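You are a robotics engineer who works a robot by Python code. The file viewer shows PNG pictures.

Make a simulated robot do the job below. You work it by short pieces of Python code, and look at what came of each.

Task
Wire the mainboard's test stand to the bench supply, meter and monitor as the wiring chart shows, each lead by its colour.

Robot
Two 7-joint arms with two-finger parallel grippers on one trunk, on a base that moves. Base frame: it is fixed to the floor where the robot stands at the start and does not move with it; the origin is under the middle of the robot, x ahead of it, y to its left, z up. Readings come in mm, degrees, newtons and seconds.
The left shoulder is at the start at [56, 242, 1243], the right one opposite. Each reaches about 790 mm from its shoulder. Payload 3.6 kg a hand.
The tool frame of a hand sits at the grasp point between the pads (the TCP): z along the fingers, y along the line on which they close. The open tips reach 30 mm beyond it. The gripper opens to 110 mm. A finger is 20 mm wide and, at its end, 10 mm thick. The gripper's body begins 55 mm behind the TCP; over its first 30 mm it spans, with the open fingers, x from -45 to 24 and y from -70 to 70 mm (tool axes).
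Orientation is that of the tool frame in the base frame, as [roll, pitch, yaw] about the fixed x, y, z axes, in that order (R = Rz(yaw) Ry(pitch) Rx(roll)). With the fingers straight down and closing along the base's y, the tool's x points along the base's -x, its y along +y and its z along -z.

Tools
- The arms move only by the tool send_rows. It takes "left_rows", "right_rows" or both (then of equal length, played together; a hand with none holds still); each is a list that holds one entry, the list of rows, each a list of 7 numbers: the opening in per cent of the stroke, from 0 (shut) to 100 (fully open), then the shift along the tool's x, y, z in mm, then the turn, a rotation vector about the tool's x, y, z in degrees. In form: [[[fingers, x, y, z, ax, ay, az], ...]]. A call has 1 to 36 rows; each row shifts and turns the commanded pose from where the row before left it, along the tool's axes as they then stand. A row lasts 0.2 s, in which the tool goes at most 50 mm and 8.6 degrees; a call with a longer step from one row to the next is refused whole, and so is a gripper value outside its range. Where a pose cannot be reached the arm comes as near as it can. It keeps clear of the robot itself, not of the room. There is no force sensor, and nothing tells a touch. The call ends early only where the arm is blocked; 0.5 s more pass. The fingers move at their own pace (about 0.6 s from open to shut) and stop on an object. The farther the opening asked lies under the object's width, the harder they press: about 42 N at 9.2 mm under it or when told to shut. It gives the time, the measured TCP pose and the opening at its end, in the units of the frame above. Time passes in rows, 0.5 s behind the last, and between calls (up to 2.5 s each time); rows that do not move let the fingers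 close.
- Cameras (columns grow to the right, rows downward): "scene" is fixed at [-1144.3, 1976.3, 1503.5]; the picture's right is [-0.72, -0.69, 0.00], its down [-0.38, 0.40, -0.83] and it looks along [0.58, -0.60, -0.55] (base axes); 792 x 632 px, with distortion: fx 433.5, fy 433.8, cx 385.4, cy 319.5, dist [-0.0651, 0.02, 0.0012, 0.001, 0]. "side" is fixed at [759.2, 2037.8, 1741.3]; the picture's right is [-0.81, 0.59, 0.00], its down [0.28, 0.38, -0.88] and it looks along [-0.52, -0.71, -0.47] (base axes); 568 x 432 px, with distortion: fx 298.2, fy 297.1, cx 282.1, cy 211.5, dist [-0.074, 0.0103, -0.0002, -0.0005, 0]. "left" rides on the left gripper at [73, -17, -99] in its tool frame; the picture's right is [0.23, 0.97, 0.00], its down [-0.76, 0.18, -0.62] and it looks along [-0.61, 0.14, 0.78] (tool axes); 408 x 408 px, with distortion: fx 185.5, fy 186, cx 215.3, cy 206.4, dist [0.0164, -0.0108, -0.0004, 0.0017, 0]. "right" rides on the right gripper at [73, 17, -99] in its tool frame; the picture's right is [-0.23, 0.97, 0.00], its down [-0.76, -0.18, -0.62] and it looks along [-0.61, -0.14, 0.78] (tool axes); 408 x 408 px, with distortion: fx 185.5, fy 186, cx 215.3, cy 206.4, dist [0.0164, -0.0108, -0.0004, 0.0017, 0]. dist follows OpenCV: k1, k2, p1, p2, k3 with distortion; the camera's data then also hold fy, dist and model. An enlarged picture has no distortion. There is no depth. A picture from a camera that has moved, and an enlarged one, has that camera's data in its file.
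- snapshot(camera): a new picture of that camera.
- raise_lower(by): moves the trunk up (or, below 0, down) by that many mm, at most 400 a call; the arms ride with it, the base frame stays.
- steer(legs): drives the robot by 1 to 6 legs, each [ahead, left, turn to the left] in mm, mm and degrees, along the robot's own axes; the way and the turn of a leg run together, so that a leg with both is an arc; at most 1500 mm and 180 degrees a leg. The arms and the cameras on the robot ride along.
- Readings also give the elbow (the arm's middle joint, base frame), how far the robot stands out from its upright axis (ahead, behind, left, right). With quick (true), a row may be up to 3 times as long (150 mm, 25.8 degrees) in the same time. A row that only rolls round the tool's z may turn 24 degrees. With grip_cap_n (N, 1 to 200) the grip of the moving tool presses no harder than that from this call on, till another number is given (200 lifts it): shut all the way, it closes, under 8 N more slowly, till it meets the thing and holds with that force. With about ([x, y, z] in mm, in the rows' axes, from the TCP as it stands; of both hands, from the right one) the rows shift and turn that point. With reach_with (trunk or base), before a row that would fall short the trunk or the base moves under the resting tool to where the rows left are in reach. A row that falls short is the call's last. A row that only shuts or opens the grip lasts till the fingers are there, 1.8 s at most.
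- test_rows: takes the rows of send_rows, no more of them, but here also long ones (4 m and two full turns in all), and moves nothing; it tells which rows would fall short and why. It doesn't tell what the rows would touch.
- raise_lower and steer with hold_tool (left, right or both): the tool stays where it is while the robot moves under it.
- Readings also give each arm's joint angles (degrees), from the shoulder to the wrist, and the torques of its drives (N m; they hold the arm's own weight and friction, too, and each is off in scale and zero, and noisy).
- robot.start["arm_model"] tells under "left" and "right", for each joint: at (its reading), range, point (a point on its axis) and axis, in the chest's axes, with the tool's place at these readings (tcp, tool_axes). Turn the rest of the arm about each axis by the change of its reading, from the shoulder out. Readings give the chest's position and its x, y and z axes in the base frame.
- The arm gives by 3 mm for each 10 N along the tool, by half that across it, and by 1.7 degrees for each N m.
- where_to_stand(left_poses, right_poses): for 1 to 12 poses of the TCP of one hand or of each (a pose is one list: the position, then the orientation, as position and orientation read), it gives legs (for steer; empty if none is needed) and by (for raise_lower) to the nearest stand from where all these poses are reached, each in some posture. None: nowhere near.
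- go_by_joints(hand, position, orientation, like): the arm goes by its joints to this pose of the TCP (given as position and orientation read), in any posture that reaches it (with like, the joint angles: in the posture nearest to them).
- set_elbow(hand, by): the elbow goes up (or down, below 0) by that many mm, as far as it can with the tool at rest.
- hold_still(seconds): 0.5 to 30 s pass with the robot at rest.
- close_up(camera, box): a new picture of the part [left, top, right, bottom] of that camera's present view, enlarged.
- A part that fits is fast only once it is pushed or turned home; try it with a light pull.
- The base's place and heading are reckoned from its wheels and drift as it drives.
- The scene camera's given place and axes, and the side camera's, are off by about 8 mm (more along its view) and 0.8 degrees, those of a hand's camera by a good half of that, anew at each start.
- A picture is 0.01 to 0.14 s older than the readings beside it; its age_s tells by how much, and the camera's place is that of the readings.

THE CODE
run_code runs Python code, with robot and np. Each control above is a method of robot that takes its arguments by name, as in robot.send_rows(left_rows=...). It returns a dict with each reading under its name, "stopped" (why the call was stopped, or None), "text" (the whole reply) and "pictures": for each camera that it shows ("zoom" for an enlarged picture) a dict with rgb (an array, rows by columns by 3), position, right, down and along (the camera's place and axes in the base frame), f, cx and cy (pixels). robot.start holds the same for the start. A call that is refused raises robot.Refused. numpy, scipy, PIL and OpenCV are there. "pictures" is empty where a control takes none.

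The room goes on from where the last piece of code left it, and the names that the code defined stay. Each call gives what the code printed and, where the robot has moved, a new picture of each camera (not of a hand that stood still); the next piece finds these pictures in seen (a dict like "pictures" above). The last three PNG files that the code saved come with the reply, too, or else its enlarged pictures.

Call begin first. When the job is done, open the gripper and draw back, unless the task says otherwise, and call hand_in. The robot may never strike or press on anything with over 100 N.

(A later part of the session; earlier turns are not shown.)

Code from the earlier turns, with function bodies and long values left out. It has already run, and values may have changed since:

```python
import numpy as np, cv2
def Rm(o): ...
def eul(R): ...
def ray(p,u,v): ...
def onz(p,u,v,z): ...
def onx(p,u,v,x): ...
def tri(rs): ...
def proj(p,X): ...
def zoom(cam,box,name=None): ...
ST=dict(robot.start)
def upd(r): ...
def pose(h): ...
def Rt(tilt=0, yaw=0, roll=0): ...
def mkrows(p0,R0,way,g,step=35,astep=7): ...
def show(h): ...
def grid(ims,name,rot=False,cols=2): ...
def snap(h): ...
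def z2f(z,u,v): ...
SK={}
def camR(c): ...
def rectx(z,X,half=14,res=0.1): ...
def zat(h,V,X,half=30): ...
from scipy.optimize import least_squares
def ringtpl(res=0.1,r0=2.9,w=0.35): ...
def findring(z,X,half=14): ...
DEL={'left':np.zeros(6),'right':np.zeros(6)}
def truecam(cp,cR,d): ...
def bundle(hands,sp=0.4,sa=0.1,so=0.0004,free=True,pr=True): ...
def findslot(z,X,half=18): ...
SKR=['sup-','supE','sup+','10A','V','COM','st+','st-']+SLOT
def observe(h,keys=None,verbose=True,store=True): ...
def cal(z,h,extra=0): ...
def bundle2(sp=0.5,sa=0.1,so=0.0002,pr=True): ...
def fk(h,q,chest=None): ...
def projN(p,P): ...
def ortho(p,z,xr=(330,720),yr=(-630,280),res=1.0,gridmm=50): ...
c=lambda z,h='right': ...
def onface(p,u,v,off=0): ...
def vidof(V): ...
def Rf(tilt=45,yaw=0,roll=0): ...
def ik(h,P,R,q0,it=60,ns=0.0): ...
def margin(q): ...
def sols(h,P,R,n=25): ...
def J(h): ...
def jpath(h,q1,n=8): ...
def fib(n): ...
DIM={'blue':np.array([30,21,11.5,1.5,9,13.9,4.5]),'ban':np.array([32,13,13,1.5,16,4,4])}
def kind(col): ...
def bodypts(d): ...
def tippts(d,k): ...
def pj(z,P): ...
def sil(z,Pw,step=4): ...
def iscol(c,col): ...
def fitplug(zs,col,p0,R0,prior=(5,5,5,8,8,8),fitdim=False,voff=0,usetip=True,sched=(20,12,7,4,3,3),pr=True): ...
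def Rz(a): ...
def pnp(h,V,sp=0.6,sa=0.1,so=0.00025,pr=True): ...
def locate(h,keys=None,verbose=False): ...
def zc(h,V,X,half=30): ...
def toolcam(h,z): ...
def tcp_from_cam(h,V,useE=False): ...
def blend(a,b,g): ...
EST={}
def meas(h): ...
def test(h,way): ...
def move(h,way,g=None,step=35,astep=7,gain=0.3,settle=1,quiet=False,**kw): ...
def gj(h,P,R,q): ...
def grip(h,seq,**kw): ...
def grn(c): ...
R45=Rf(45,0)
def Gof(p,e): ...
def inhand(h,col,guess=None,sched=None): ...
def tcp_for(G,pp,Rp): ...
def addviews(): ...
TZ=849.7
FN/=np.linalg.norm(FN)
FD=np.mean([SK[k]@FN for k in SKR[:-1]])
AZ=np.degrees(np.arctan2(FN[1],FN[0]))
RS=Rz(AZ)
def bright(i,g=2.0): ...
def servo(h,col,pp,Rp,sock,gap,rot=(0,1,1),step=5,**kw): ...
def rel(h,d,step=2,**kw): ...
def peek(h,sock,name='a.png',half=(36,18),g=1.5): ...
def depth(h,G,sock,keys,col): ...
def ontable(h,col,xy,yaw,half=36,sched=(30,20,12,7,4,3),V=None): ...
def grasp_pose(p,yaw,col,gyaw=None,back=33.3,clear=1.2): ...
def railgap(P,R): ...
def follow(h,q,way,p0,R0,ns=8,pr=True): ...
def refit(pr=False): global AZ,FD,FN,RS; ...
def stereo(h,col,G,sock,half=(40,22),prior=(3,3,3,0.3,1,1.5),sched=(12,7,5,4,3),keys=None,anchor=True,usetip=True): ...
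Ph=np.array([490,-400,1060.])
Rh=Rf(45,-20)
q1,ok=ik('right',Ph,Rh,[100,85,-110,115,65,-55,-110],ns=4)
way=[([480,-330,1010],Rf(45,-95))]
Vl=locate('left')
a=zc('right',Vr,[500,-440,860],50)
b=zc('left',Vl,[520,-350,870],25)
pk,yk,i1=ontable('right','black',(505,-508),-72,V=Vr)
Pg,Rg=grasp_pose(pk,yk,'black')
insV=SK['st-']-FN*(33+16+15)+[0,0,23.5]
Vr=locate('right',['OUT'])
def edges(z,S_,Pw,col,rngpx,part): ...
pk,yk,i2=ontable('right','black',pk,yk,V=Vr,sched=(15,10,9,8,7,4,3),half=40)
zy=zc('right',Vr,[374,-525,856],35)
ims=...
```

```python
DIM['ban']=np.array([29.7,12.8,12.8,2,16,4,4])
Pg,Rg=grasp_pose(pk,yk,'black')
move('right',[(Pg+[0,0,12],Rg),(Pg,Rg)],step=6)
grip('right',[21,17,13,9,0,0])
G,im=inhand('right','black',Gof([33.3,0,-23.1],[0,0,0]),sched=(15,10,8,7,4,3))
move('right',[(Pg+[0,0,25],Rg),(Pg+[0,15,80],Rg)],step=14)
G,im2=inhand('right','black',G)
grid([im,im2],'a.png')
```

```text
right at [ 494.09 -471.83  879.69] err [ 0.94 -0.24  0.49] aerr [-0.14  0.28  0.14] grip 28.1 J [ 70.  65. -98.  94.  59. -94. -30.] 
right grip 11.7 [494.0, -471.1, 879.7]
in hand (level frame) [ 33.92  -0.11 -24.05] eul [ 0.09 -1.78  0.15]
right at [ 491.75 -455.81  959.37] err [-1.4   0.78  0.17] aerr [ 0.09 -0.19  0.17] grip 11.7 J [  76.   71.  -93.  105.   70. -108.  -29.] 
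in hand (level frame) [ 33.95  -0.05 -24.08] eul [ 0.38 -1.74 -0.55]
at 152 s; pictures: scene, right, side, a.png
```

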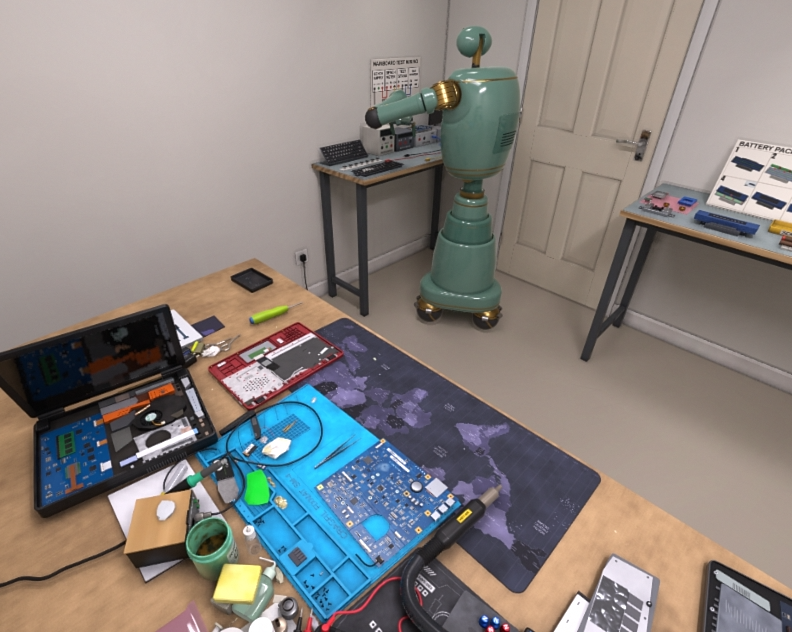

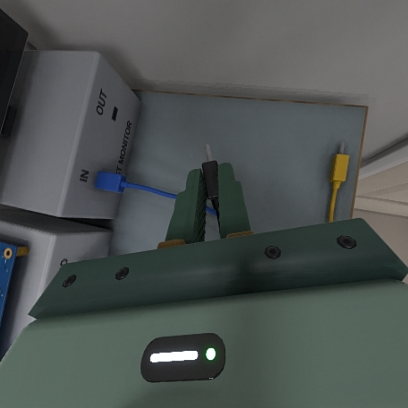

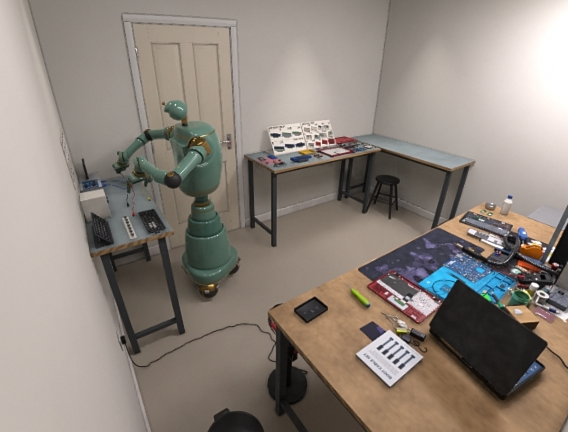

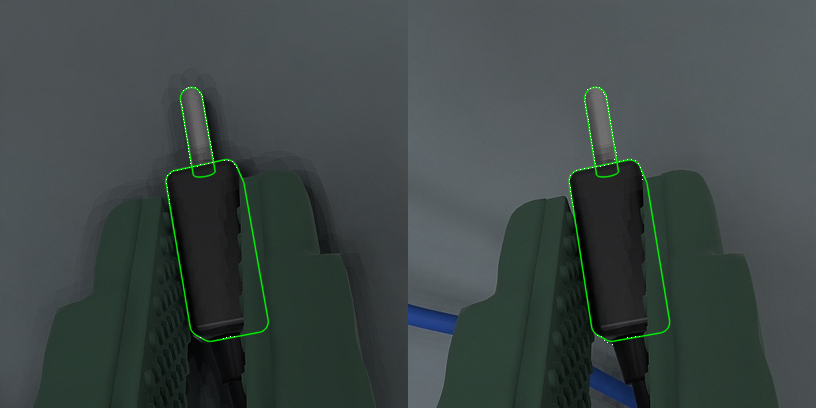

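```python
G=Gof(R45@G[0],[0,-0.3,0])
pre=tcp_for(Gof(R45@G[0],[0,0,0]),SK['st-']-FN*(16+12),RS);print(pre[0])
way=[([520,-385,1000],Rf(45,-55)),([560,-300,990],Rf(45,-20)),(pre[0]+[-4,0,30],pre[1]),pre]
print(test('right',way+[(pre[0]+FN*35,pre[1])]))
move('right',way,step=18,astep=5)
way=[([490,-40,935],Rt(40,-64))]
print(test('left',way));move('left',way)
G2,pp,Rp,zs=stereo('right','black',G,'st-',sched=(12,9,8,7,4,3),keys=['st-','st+','COM','V','10A','OUT'])
```

```text
[ 583.56 -286.22  918.36]
every row is in reach
right at [ 583.27 -285.24  918.99] err [-0.29  0.98  0.63] aerr [-0.21  0.01 -0.3 ] grip 11.7 J [ 75.  63. -99. 105.  37. -52. -88.] 
every row is in reach
left at [490.45 -40.1  935.7 ] err [ 0.45 -0.1   0.7 ] aerr [-0.08 -0.06  0.08] grip 110.0 J [ 58.  13. -75.  97.  64. -69.  34.] 
  pnp right [ 1.78 -0.82 -0.01  0.04  0.02  0.01] maxres 0.61 ['st-', 'st+', 'COM', 'V']
  pnp left [-0.03 -0.07 -0.24  0.1  -0.03  0.07] maxres 0.73 ['st-', 'st+', 'COM', 'V', 'OUT']
   anchor px [ 0.14 -0.08]
   anchor px [0.36 0.36]
plug black p [ 617.02 -287.85  896.19] eul [-0.21 -0.09 -2.66] n [(0, 0, 35), (0, 1, 51), (1, 0, 35), (1, 1, 25)] med res px 0.27 
tip rel socket (in,left,up) [-12.46  -0.44   1.93] plug eul rel [-0.21 -0.09 -0.48] | in hand [ 33.33  -0.33 -22.71] [ 0.05 -0.03 -0.19]
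at 158 s; pictures: scene, right, left, side, a.png
```

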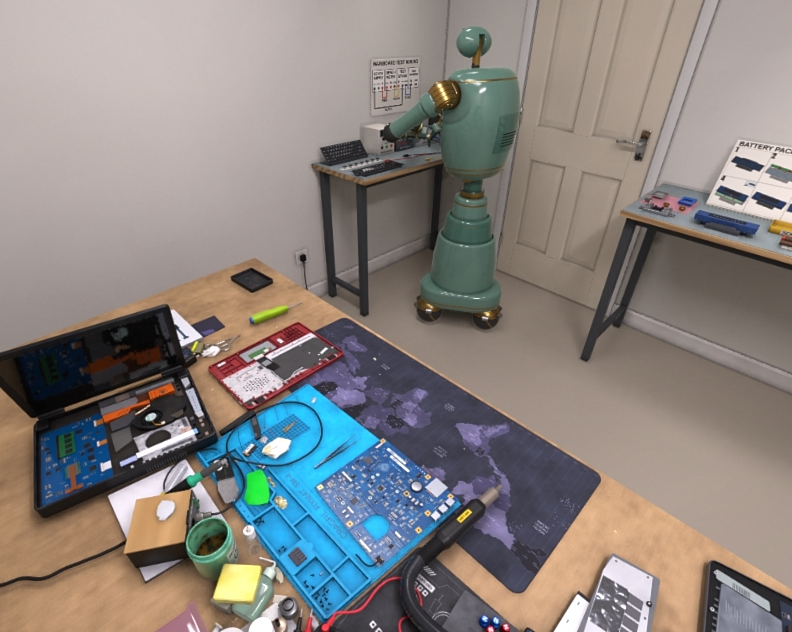

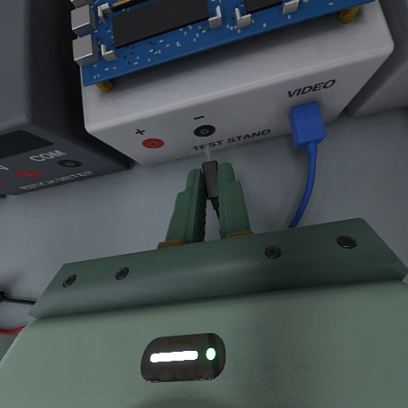

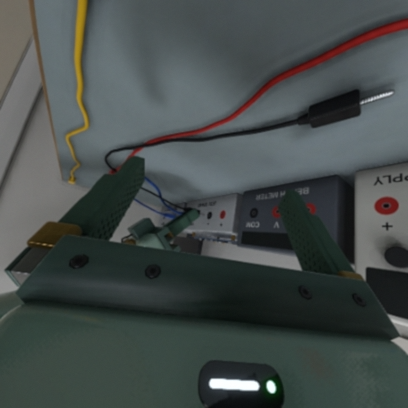

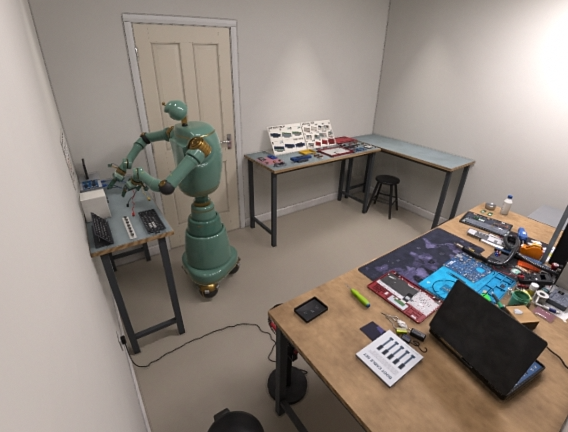

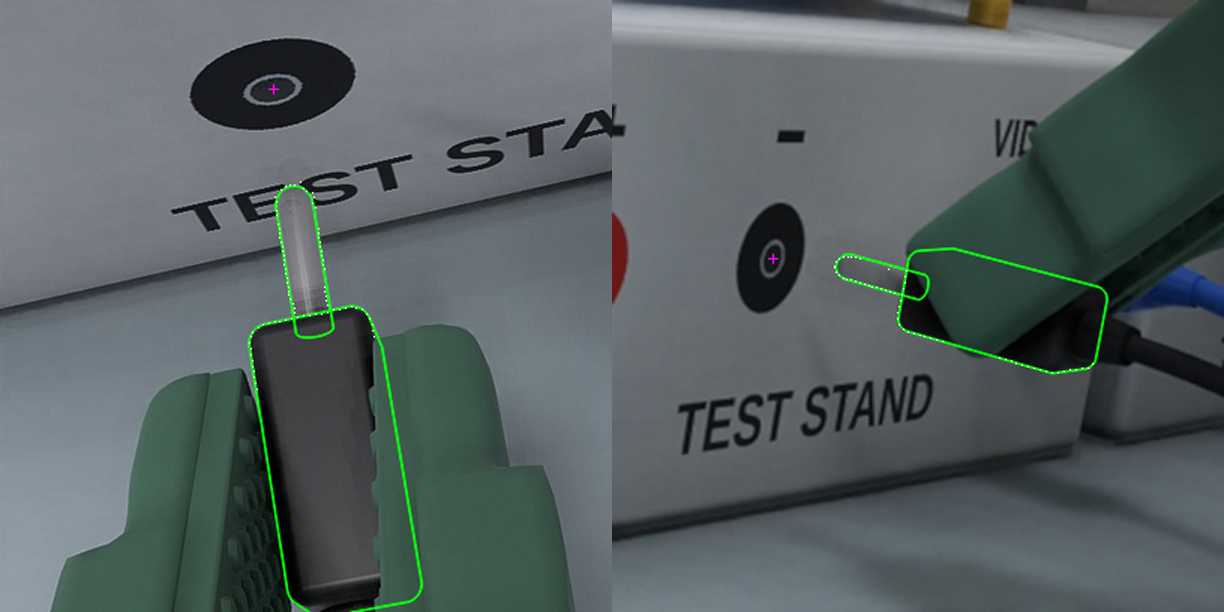

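```python
G=G2;K=['st-','st+','COM','V','10A','OUT']
servo('right','black',pp,Rp,'st-',6.5,rot=(0,0.7,0.7))
G2,pp,Rp,zs=stereo('right','black',G,'st-',sched=(8,7,4,3),keys=K)
```

```text
right at [ 589.43 -286.49  917.32] err [-0.03 -0.49  0.65] aerr [-0.16 -0.14 -0.03] grip 11.7 J [ 75.  63. -99. 103.  37. -51. -90.] 
  pnp right [ 0.2  -0.67  0.33  0.04  0.02  0.02] maxres 0.49 ['st-', 'st+', 'COM']
  pnp left [-0.01 -0.1  -0.17  0.1  -0.02  0.06] maxres 0.71 ['st-', 'st+', 'COM', 'V', 'OUT']
   anchor px [ 0.16 -0.11]
   anchor px [0.35 0.28]
plug black p [ 622.59 -287.99  894.7 ] eul [-0.17 -0.02 -2.18] n [(0, 0, 35), (0, 1, 53), (1, 0, 35), (1, 1, 15)] med res px 0.29 
tip rel socket (in,left,up) [-6.88 -0.23  0.42] plug eul rel [-0.17 -0.02  0.  ] | in hand [ 33.31  -0.32 -22.73] [ 0.08  0.08 -0.21]
at 158 s; pictures: scene, right, side, a.png
```

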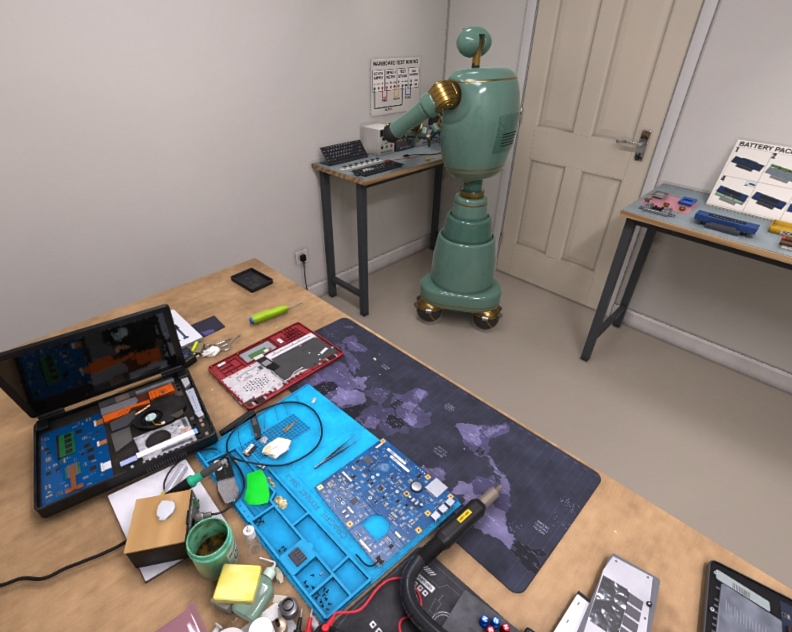

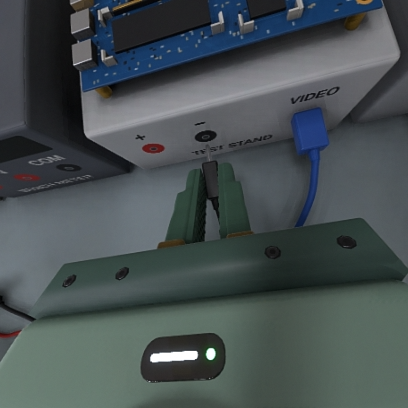

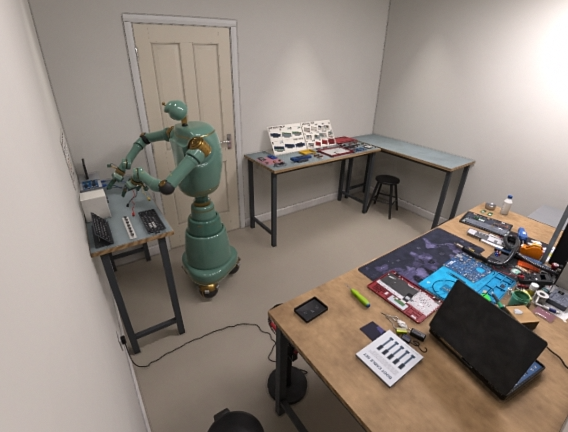

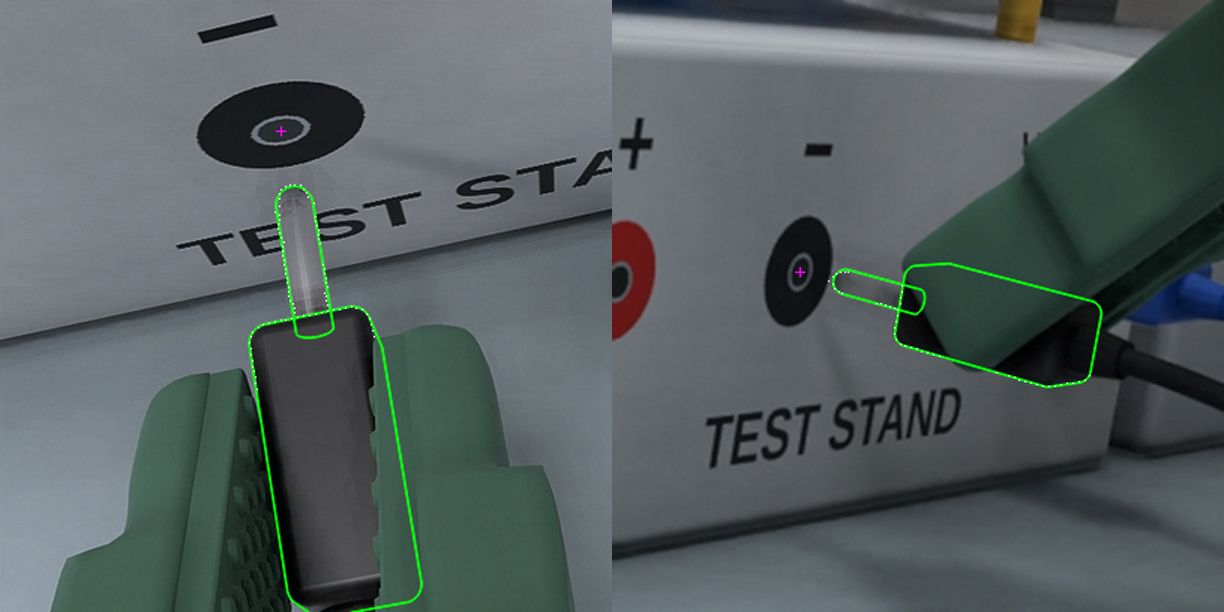

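```python
rel('right',[4.5,0.23,-0.45],settle=1)
rel('right',[8,0,0],step=1.3,settle=1)
print(np.array(ST['right_joint torques']))
peek('right','st-')
```

```text
right at [ 594.16 -286.69  915.27] err [ 0.21 -0.6  -1.14] aerr [-0.11 -0.05  0.02] grip 11.7 J [ 75.  62. -99. 102.  38. -50. -90.] 
right at [ 600.57 -286.89  917.07] err [-1.37 -0.5   0.66] aerr [-0.04 -0.14  0.02] grip 11.7 J [ 76.  61. -99. 101.  38. -50. -91.] 
[14.2   3.64  4.83  1.27 -0.6   0.07 -0.07]
at 161 s; pictures: scene, right, side, a.png
```

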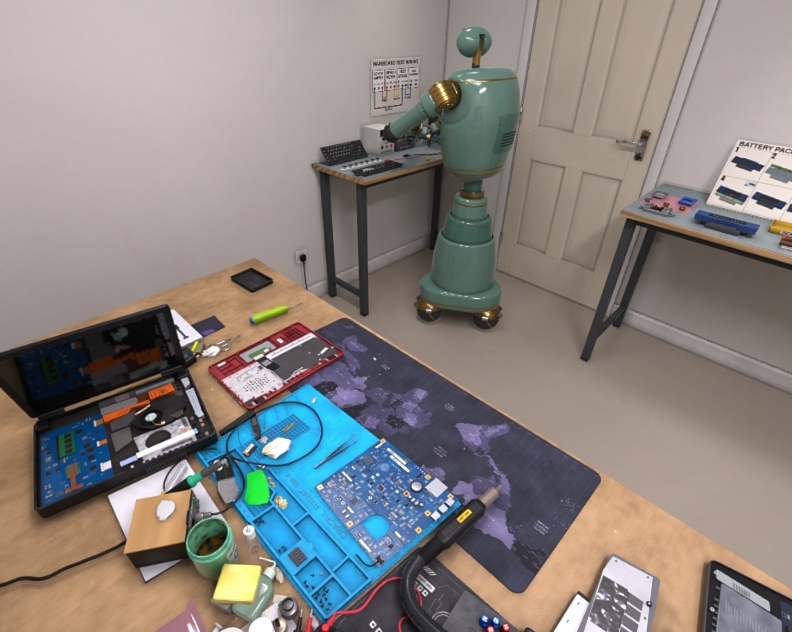

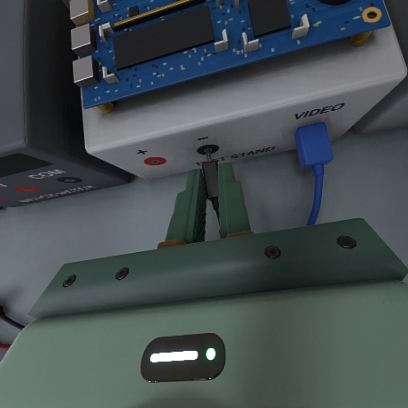

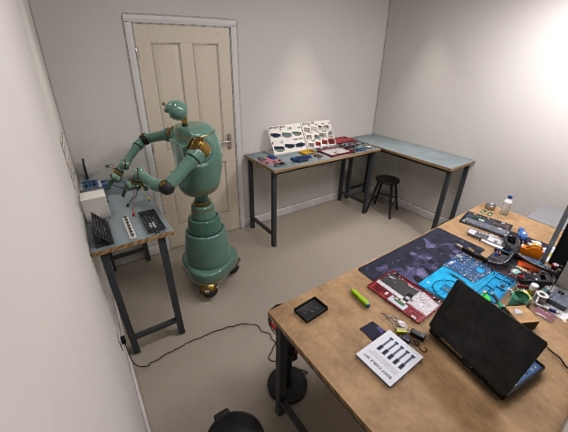

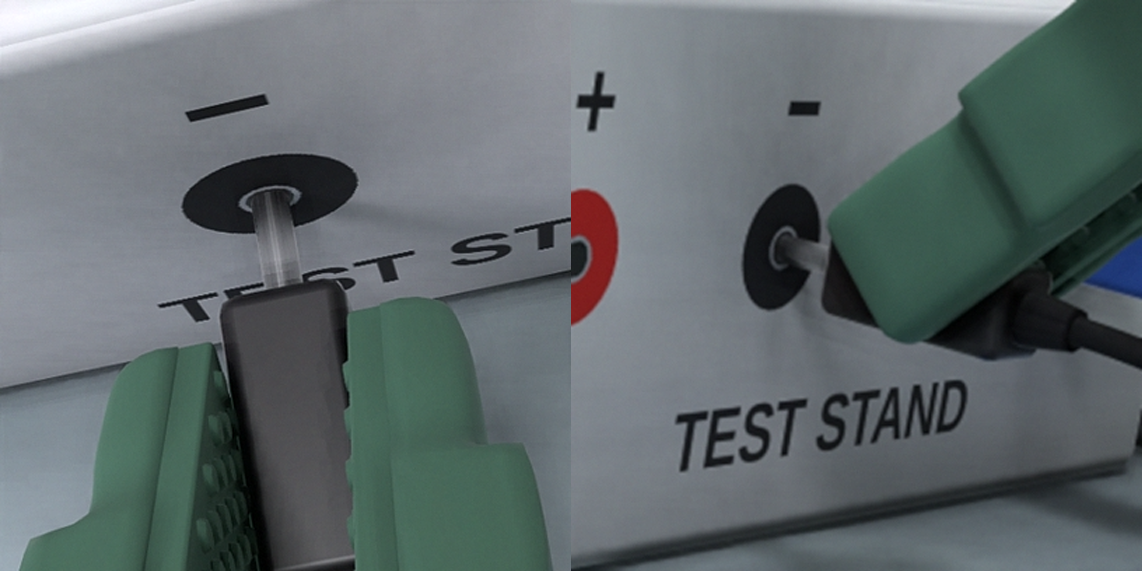

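```python
K=['st+','COM','V','10A','OUT']
rel('right',[14.5,0,0],step=1.4,settle=1)
print(np.array(ST['right_joint torques']))
G3,pp,Rp,zs=stereo('right','black',G2,'st-',sched=(5,4,3),keys=K,usetip=False,prior=(1,1,1,.3,.5,.5))
rel('right',[1.5,0,0],step=0.8,settle=1)
peek('right','st-','b.png')
```

```text
right at [ 612.68 -286.54  916.91] err [-3.76  0.4   0.5 ] aerr [-0.14  0.17 -0.02] grip 11.7 J [ 76.  59. -99.  98.  40. -48. -93.] 
[15.41  1.42  5.78  0.34 -1.12  0.27 -0.05]
  pnp right [ 0.5  -0.69  0.04  0.05  0.04  0.02] maxres 0.12 ['st+']
  pnp left [-0.35 -0.78  0.05  0.05  0.01 -0.07] maxres 0.82 ['st+', 'COM', 'OUT']
plug black p [ 645.72 -288.62  894.5 ] eul [-0.3   0.21 -2.25] n [(0, 0, 8), (1, 0, 21)] med res px 0.06 
tip rel socket (in,left,up) [16.25  0.    0.16] plug eul rel [-0.3   0.21 -0.07] | in hand [ 33.4   -0.55 -22.13] [ 0.09  0.08 -0.23]
right at [ 612.82 -286.58  916.96] err [-5.11  0.42  0.54] aerr [-0.07  0.2  -0.01] grip 11.7 J [ 77.  59. -99.  98.  41. -48. -93.]
at 164 s; pictures: scene, right, side, a.png, b.png
```

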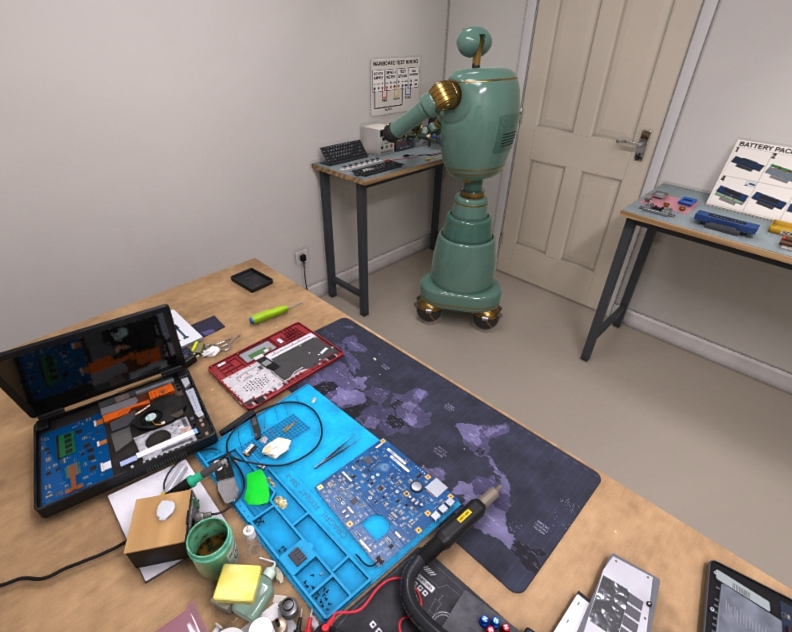

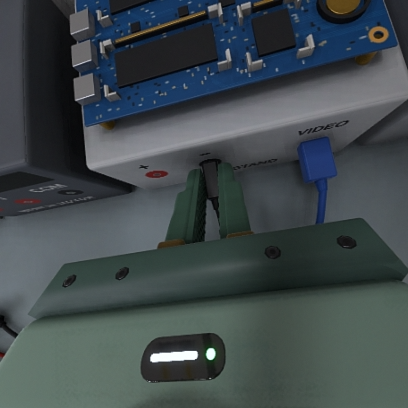

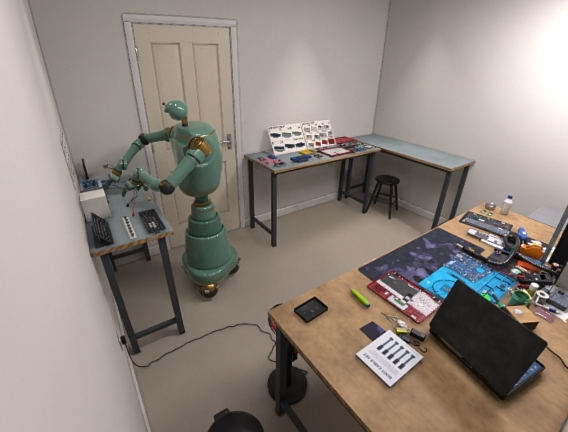

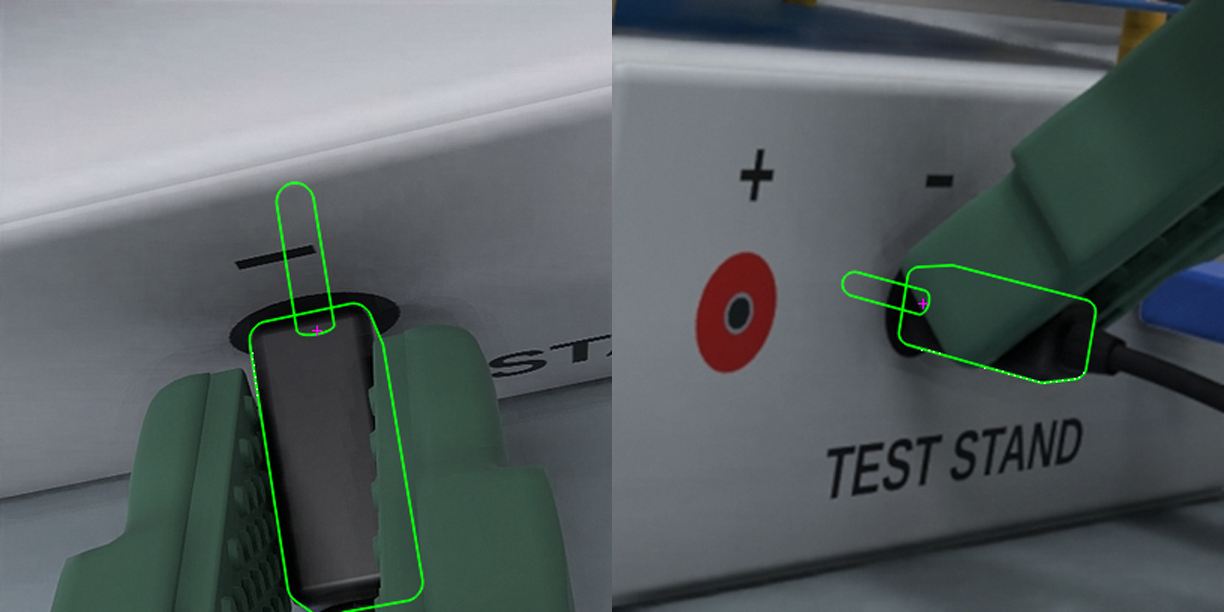

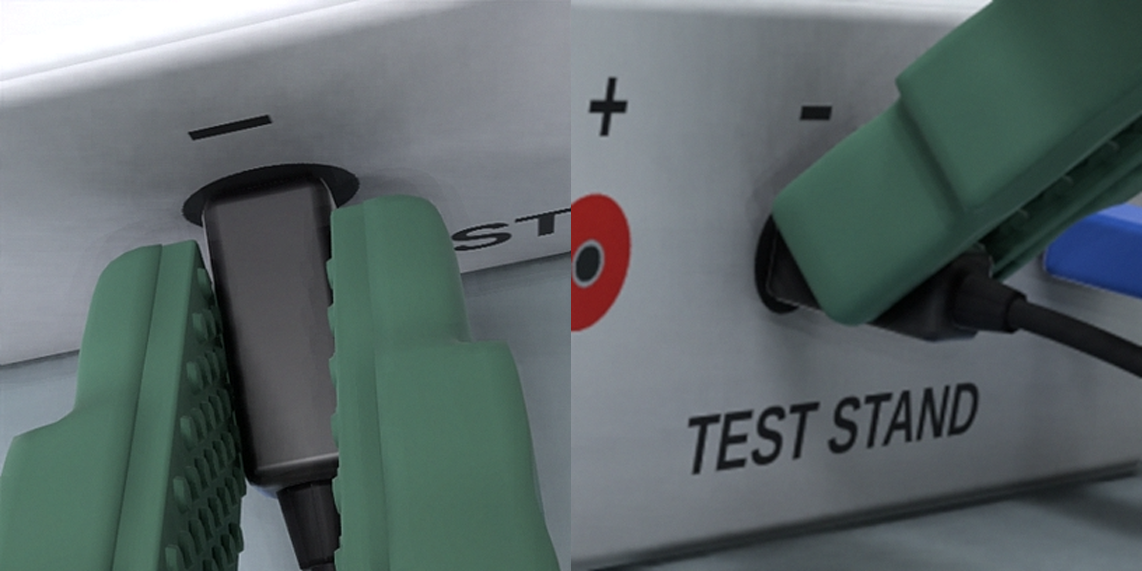

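```python
def finish(h,G,sock,keys,lag,op=22):
    a=depth(h,G,sock,keys,None)
    rel(h,[-lag-0.9,0,0],step=1.5);b=depth(h,G,sock,keys,None)
    rel(h,[2.5,0,0],step=1.2,settle=0,quiet=True);rel(h,[-1.2,0,0],step=1.2,settle=0,quiet=True)
    grip(h,[6,11,15,op,op])
    rel(h,[-12,0,24],step=8,gain=0.3)
    peek(h,sock,'b.png',half=(45,18))
finish('right',G2,'st-',['st+','COM'],5.0)
move('left',[([480,40,980],Rt(30,-60)),([480,60,1060],Rt(0,-10))])
move('right',[([560,-300,1000],Rf(45,AZ)),([480,-300,1080],Rf(30,-20))])
Vl=locate('left');Vr=snap('right')
grid([ortho(cal(Vl,'left',Vl['E']),TZ+4),ortho(cal(Vr,'right'),TZ+4)],'a.png',cols=1)
```

```text
pnp right [ 0.49 -0.78  0.03  0.05  0.04  0.02] maxres 0.13 ['st+']
   body front rel socket [ 0.43  0.23 -0.39]
right at [ 612.46 -286.7   916.6 ] err [0.42 0.07 0.18] aerr [-0.22 -0.14 -0.11] grip 11.7 J [ 76.  60. -99.  98.  40. -49. -92.] 
  pnp right [ 0.16 -0.97 -0.08  0.06  0.01  0.02] maxres 0.15 ['st+']
   body front rel socket [ 0.26  0.18 -0.38]
right grip 24.1 [613.8, -287.1, 916.5]
right at [ 600.76 -285.92  940.58] err [-0.58  0.45  0.17] aerr [-0.11 -0.05 -0.07] grip 24.1 J [ 78.  63. -98. 103.  43. -52. -93.] 
left at [ 479.82   60.25 1061.57] err [-0.18  0.25  1.57] aerr [0.24 0.13 0.11] grip 110.0 J [  96.   12.  -88.   93.  127. -113.  108.] 
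right at [ 479.85 -300.75 1080.51] err [-0.15 -0.75  0.51] aerr [-0.11 -0.15  0.1 ] grip 24.1 J [ 97.  77. -91. 130.  91. -98. -75.] 
  pnp left [ 0.17 -0.28  0.63  0.06  0.05 -0.05] maxres 0.65 ['sup-', 'supE', 'sup+', '10A', 'st+']
at 174 s; pictures: scene, right, left, side, b.png, a.png
```

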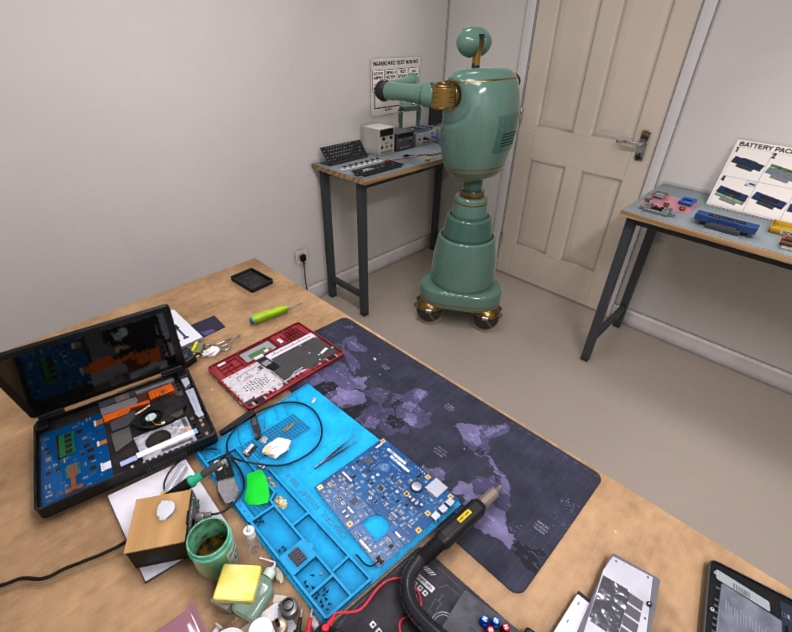

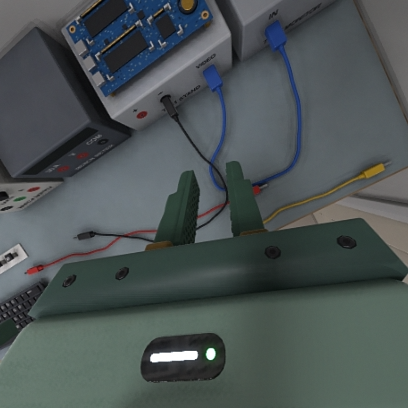

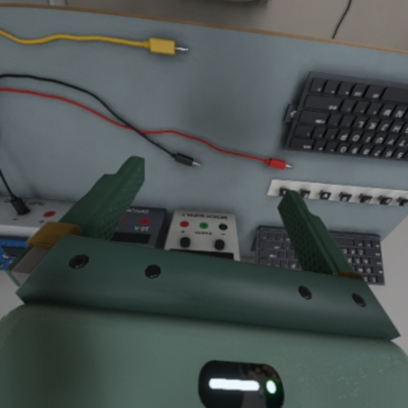

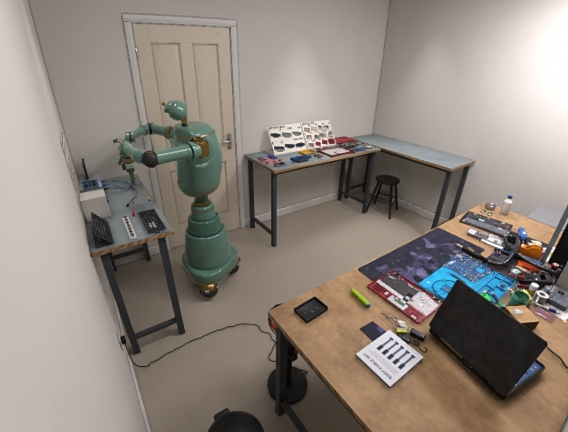

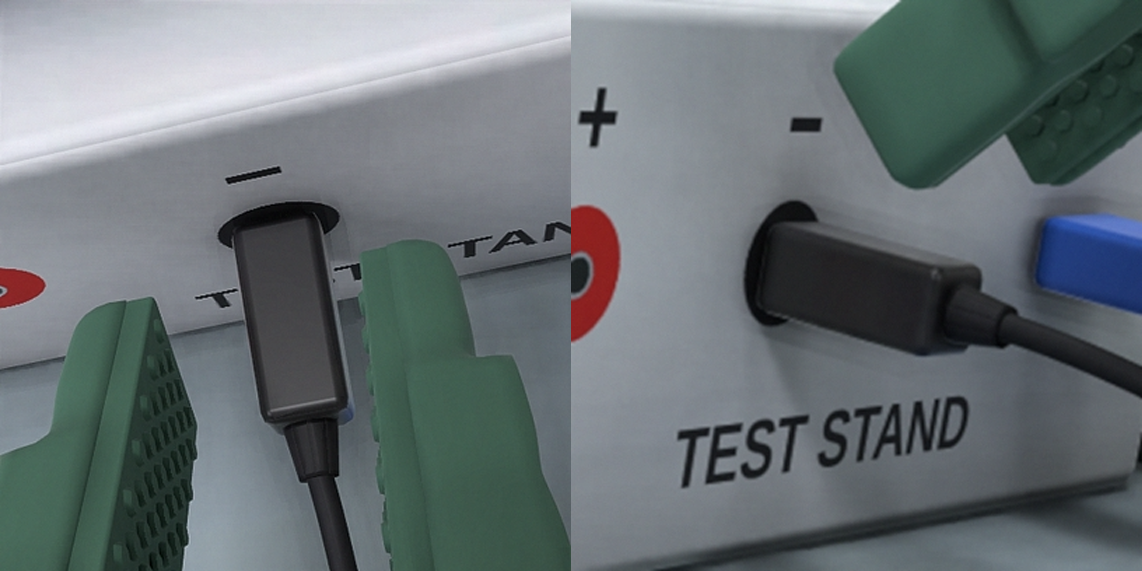

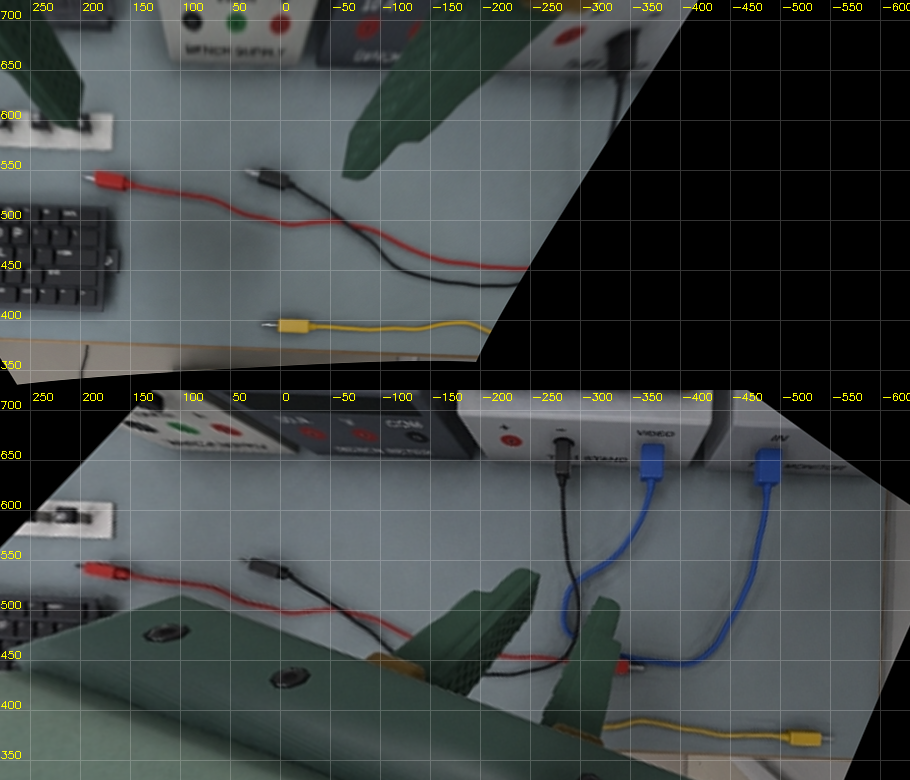

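```python
pk,yk,i1=ontable('left','black',(545,22),75,V=Vl,half=28)
pr_,yr,i2=ontable('left','red',(542,185),80,V=Vl,half=28)
py,yy_,i3=ontable('left','yellow',(395,3),89,V=Vl,half=32)
grid([i1,i2,i3],'a.png',cols=3)
def insp(s,gap=-5): return SK[s]-FN*(33.3+gap)+[0,0,23],Rf(45,AZ)
T={'blackL':grasp_pose(pk,yk,'black'),'redL':grasp_pose(pr_,yr,'red'),'yelL':grasp_pose(py,yy_,'yellow'),'sup-':insp('sup-'),'sup+':insp('sup+'),'COM':insp('COM')}
for sh in [(0,0,-150),(30,-30,-130),(50,-40,-130)]:
    print(sh)
    for k,(P_,R_) in T.items():
        q0=[70,30,-85,80,85,-120,0] if k.endswith('L') else [70,50,-85,90,45,-50,-100]
        q,ok=ik('left',P_-np.array(sh),R_,q0,ns=10);print('  ',k,ok,np.round(q),round(margin(q)),np.round(fk('left',q)[2][3]+sh))
```

```text
plug black p [545.44  22.53 856.1 ] eul [-0.   -0.   71.69] n [(0, 0, 84), (0, 1, 28)] med res px 0.16 
plug red p [541.41 183.8  856.1 ] eul [-0.04 -0.01 79.27] n [(0, 0, 81), (0, 1, 23)] med res px 0.20 
plug yellow p [395.75   3.76 856.11] eul [-1.5  -0.02 87.75] n [(0, 0, 97), (0, 1, 38)] med res px 0.25 
(0, 0, -150)
   blackL False [  88.  -23.  -98.   34.  123. -154.   17.] 0 [ 368.  153. 1050.]
   redL True [ 106.   -3. -119.   76.  136. -132.   22.] 20 [ 404.  261. 1131.]
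   yelL False [ 102.  -23. -114.   60.  164. -152.   59.] 0 [ 372.  155. 1109.]
   sup- True [ 84.  16. -82.  93.  66. -99. -76.] 39 [ 397.  361. 1030.]
   sup+ True [  85.    3.  -83.   82.   65. -100.  -73.] 26 [ 403.  289. 1034.]
   COM False [ 89. -23. -87.  34.  64. -85. -83.] 0 [ 369.  153. 1060.]
(30, -30, -130)
   blackL False [  96.  -23. -113.   56.  136. -142.   23.] 0 [ 402.  125. 1101.]
   redL True [ 106.    3. -122.   89.  134. -128.   27.] 25 [ 436.  262. 1153.]
   yelL False [ 100.  -23. -113.   73.  164. -148.   65.] 0 [ 402.  125. 1118.]
   sup- True [  80.   23.  -82.  104.   64. -101.  -72.] 40 [ 414.  367. 1035.]
   sup+ True [  81.   10.  -84.   94.   65. -104.  -67.] 33 [ 429.  296. 1036.]
   COM False [ 84. -23. -86.  54.  60. -95. -73.] 0 [ 395.  123. 1055.]
(50, -40, -130)
   blackL True [ 100.  -21. -116.   65.  139. -138.   27.] 2 [ 427.  125. 1118.]
   redL True [ 108.    4. -123.   95.  134. -127.   30.] 24 [ 455.  261. 1162.]
   yelL False [ 101.  -23. -113.   79.  164. -144.   66.] 0 [ 422.  115. 1125.]
   sup- True [  80.   26.  -83.  109.   65. -104.  -68.] 35 [ 429.  371. 1035.]
   sup+ True [  82.   12.  -85.  100.   66. -108.  -63.] 35 [ 447.  300. 1038.]
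   COM True [  83.  -20.  -86.   63.   63. -102.  -67.] 3 [ 422.  129. 1049.]
at 174 s; pictures: a.png
```

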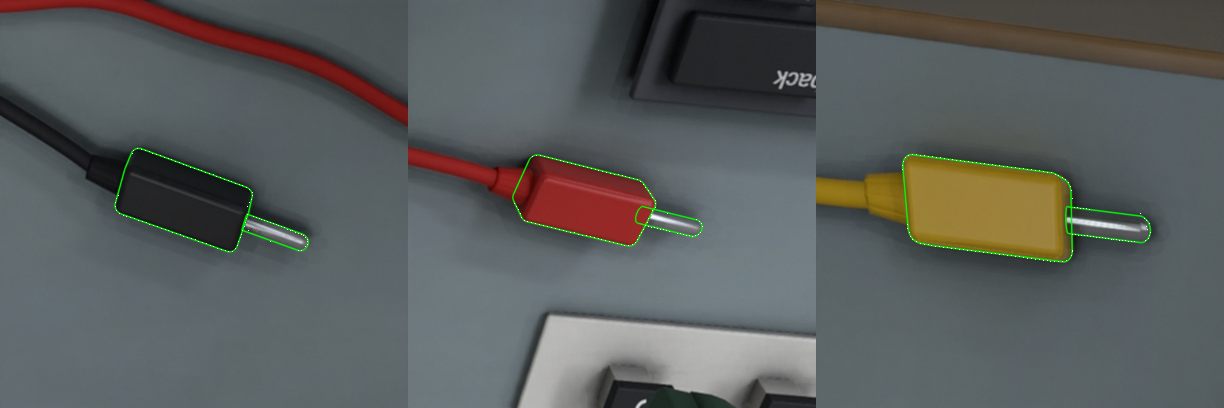

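```python
BC=np.array([38,63,0.])
def inv(P_,R_,sh,a):
    Ri=Rz(-a);return BC+Ri@(np.array(P_,float)-np.array(sh)-BC),Ri@R_
TR={'obs sup-':([500,-170,935],Rt(40,60)),'obs sup+':([500,-240,935],Rt(40,60)),'obsCOM':([500,-390,950],Rt(38,60)),'10A':insp('10A'),'st+':insp('st+'),'redR':grasp_pose(np.array([446,-300,856]),-92,'red'),'yelR':grasp_pose(np.array([374,-536,856]),-92,'red')}
for sh,a in [((0,0,-80),-20),((20,-10,-80),-25),((0,0,-40),-30)]:
    print(sh,a)
    for k,(P_,R_) in T.items():
        q0=[70,30,-85,80,85,-120,0] if k.endswith('L') else [70,50,-85,90,45,-50,-100]
        q,ok=ik('left',*inv(P_,R_,sh,a),q0,ns=10);print('  ',k,ok,np.round(q),round(margin(q)))
    for k,(P_,R_) in TR.items():
        q0=[70,30,-85,80,85,-120,0] if k.endswith('R') else [70,50,-85,90,45,-50,-100] if k[0]!='o' else [60,20,-75,97,64,-69,34]
        q,ok=ik('right',*inv(P_,R_,sh,a),q0,ns=10);print('  R',k,ok,np.round(q),round(margin(q)))
```

```text
(0, 0, -80) -20
   blackL True [  94.   -3. -118.   66.  135. -135.   31.] 20
   redL True [ 100.   24. -123.   96.  130. -129.   38.] 24
   yelL True [  97.  -10. -120.   78.  156. -132.   61.] 8
   sup- True [  70.   44.  -79.  112.   58. -104.  -62.] 32
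   sup+ True [  73.   30.  -81.  102.   60. -109.  -58.] 42
   COM True [  76.   -2.  -81.   65.   56. -103.  -63.] 21
  R obs sup- True [ 68.  34. -66.  95. 107. -75.  -7.] 49
  R obs sup+ True [ 67.  39. -61.  90. 115. -79. -18.] 49
  R obsCOM True [  68.   41.  -50.   67.  127. -100.  -33.] 37
  R 10A True [ 76.   2. -84.  75.  53. -78. -95.] 25
  R st+ True [  79.   25.  -84.   82.   59.  -62. -112.] 48
  R redR True [  95.   12. -117.   88.  114. -128.   18.] 30
  R yelR True [  77.   52.  -91.   98.   80. -123.  -16.] 41
(20, -10, -80) -25
   blackL True [  98.    5. -121.   80.  138. -131.   38.] 26
   redL True [ 101.   32. -126.  107.  130. -128.   45.] 21
   yelL True [  98.   -4. -120.   89.  155. -127.   66.] 9
   sup- True [  67.   54.  -78.  122.   59. -108.  -55.] 22
   sup+ True [  72.   40.  -82.  113.   63. -115.  -49.] 31
   COM True [  75.    8.  -82.   80.   62. -113.  -52.] 31
  R obs sup- True [ 69.  29. -68.  95. 106. -75.  -6.] 49
  R obs sup+ True [ 68.  34. -63.  90. 114. -80. -17.] 50
  R obsCOM True [  70.   37.  -52.   68.  126. -100.  -32.] 38
  R 10A True [ 76.  -4. -85.  74.  52. -78. -96.] 19
  R st+ True [  79.   20.  -85.   82.   58.  -63. -112.] 43
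  R redR True [  95.    6. -117.   88.  115. -128.   18.] 29
  R yelR True [  79.   47.  -94.   98.   81. -124.  -14.] 40
(0, 0, -40) -30
   blackL True [  90.   11. -118.   76.  131. -131.   37.] 29
   redL True [  92.   38. -121.  103.  124. -130.   45.] 26
   yelL True [  91.    2. -120.   85.  149. -128.   66.] 15
   sup- True [  60.   57.  -76.  118.   51. -101.  -56.] 26
   sup+ True [  64.   44.  -78.  109.   55. -109.  -52.] 35
   COM True [  70.   13.  -79.   77.   54. -108.  -55.] 36
  R obs sup- True [ 66.  17. -67.  80. 106. -76. -18.] 40
  R obs sup+ True [ 66.  21. -61.  73. 112. -82. -27.] 44
  R obsCOM True [  72.   19.  -47.   43.  118. -103.  -44.] 41
  R 10A True [  74.  -14.  -87.   55.   49.  -63. -107.] 9
  R st+ True [  78.    7.  -90.   62.   59.  -50. -123.] 30
  R redR True [  82.   -1. -108.   71.   99. -130.    6.] 22
  R yelR True [  72.   34.  -88.   81.   69. -116.  -26.] 48
at 174 s; pictures: none, as the robot has not moved
```

```python
r=upd(robot.steer(legs=[[0,0,-21]]));r=upd(robot.raise_lower(by=-60));upd(robot.hold_still(seconds=0.5));print(ST['text'])
for h in ['left','right']: EST[h]=meas(h)
RV=[]
def reframe(Vs):
    global FN,FD,AZ,RS
    c0=np.array([650,-150,0.])
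    def tf(X,x): return c0+Rz(x[3])@(X-c0)+x[:3]
    def f(x):
        r=[]
        for i,V in enumerate(Vs):
            e=x[4+6*i:10+6*i];cp,cR=truecam(np.array(V['position']),camR(V),DEL[V['h']]+e)
            for k,uv in V['obs']:
                c=(tf(SK[k],x)-cp)@cR;r+=list((c[:2]/c[2]-uv)/0.0003)
            r+=list(e/np.array([.5,.5,.5,.06,.06,.06]))
        return np.r_[r,x[:4]/[5,5,0.3,1]]
    s=least_squares(f,np.zeros(4+6*len(Vs)),loss='soft_l1',f_scale=2);x=s.x;print('map shift',x[:4])
    for k in SK: SK[k]=tf(SK[k],x)
    FN=Rz(x[3])@FN;FD=np.mean([SK[k]@FN for k in SKR[:-1]]);AZ=np.degrees(np.arctan2(FN[1],FN[0]));RS=Rz(AZ);print(AZ)
SKR=['sup-','supE','sup+','10A','V','COM','st+','OUT']
way=[([480,0,1030],Rt(10,-30))];print(test('left',way));move('left',way)
RV.append(locate('left',verbose=True))
way=[([450,-380,1030],Rf(35,-10))];print(test('right',way));move('right',way)
RV.append(locate('right',verbose=True))
reframe(RV)
```

```text
time: 177.8
left_position: [452.0, -96.3, 1000.0]
left_orientation: [179.7, -0.1, 149.3]
left_grip_width: 110.0
left_joint angles: [112.1, 11.8, -103.4, 97.8, 129.9, -93.5, 101.2]
left_joint torques: [15.21, 0.35, 7.78, -1.68, -0.1, 0.14, -0.05]
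left_elbow: [489.8, 185.9, 1246.3]
right_position: [323.8, -435.3, 1019.6]
right_orientation: [179.9, -30.0, -40.7]
right_grip_width: 24.1
right_joint angles: [74.0, 78.6, -62.1, 133.7, 93.7, -105.6, -73.7]
right_joint torques: [8.89, 5.76, 4.4, 0.93, -0.56, -0.11, -0.04]
right_elbow: [-3.6, -504.9, 1152.7]
trunk travel left (down, up): [-296.0, 467.0]
robot x, y, heading: [37.7, 55.0, -20.8]
stands out: [497.0, 299.0, 336.0, 612.0]
chest position: [90.2, 39.2, 1181.7]
chest axes: [[0.9241, -0.3505, -0.152], [0.3546, 0.935, 0.0001], [0.1421, -0.054, 0.9884]]
every row is in reach
left at [ 478.73   -1.17 1029.98] err [-1.27 -1.17 -0.02] aerr [ 0.1  -0.2   0.11] grip 110.0 J [ 118.   32. -104.  119.  120.  -91.  104.] 
  | supE [1.98 0.7 ] 0.95 ; sup+ [2.17 0.91] 0.96 ; 10A [2.49 1.02] 0.97 ; V [2.91 1.27] 0.97 ; COM [3.23 1.34] 0.95 ; st+ [4.01 1.52] 0.95
  pnp left [-1.19 -0.18 -0.41  0.05 -0.18  0.11] maxres 0.61 ['supE', 'sup+', '10A', 'V', 'COM', 'st+']
every row is in reach
right at [ 447.92 -381.25 1029.56] err [-2.08 -1.25 -0.44] aerr [-0.14 -0.1  -0.07] grip 24.1 J [  72.   59.  -57.  118.   88.  -95. -109.] 
  | V [1.38 1.7 ] 0.88 ; COM [1.24 2.13] 0.83 ; st+ [1.3 2.7] 0.88
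  pnp right [ 2.01  0.41  0.4  -0.15 -0.01  0.26] maxres 0.85 ['V', 'COM', 'st+']
map shift [1.56 2.3  0.09 0.26]
-1.9258361090812675
at 181 s; pictures: scene, right, left, side, 904_zoom.png, 905_zoom.png, 906_zoom.png
```

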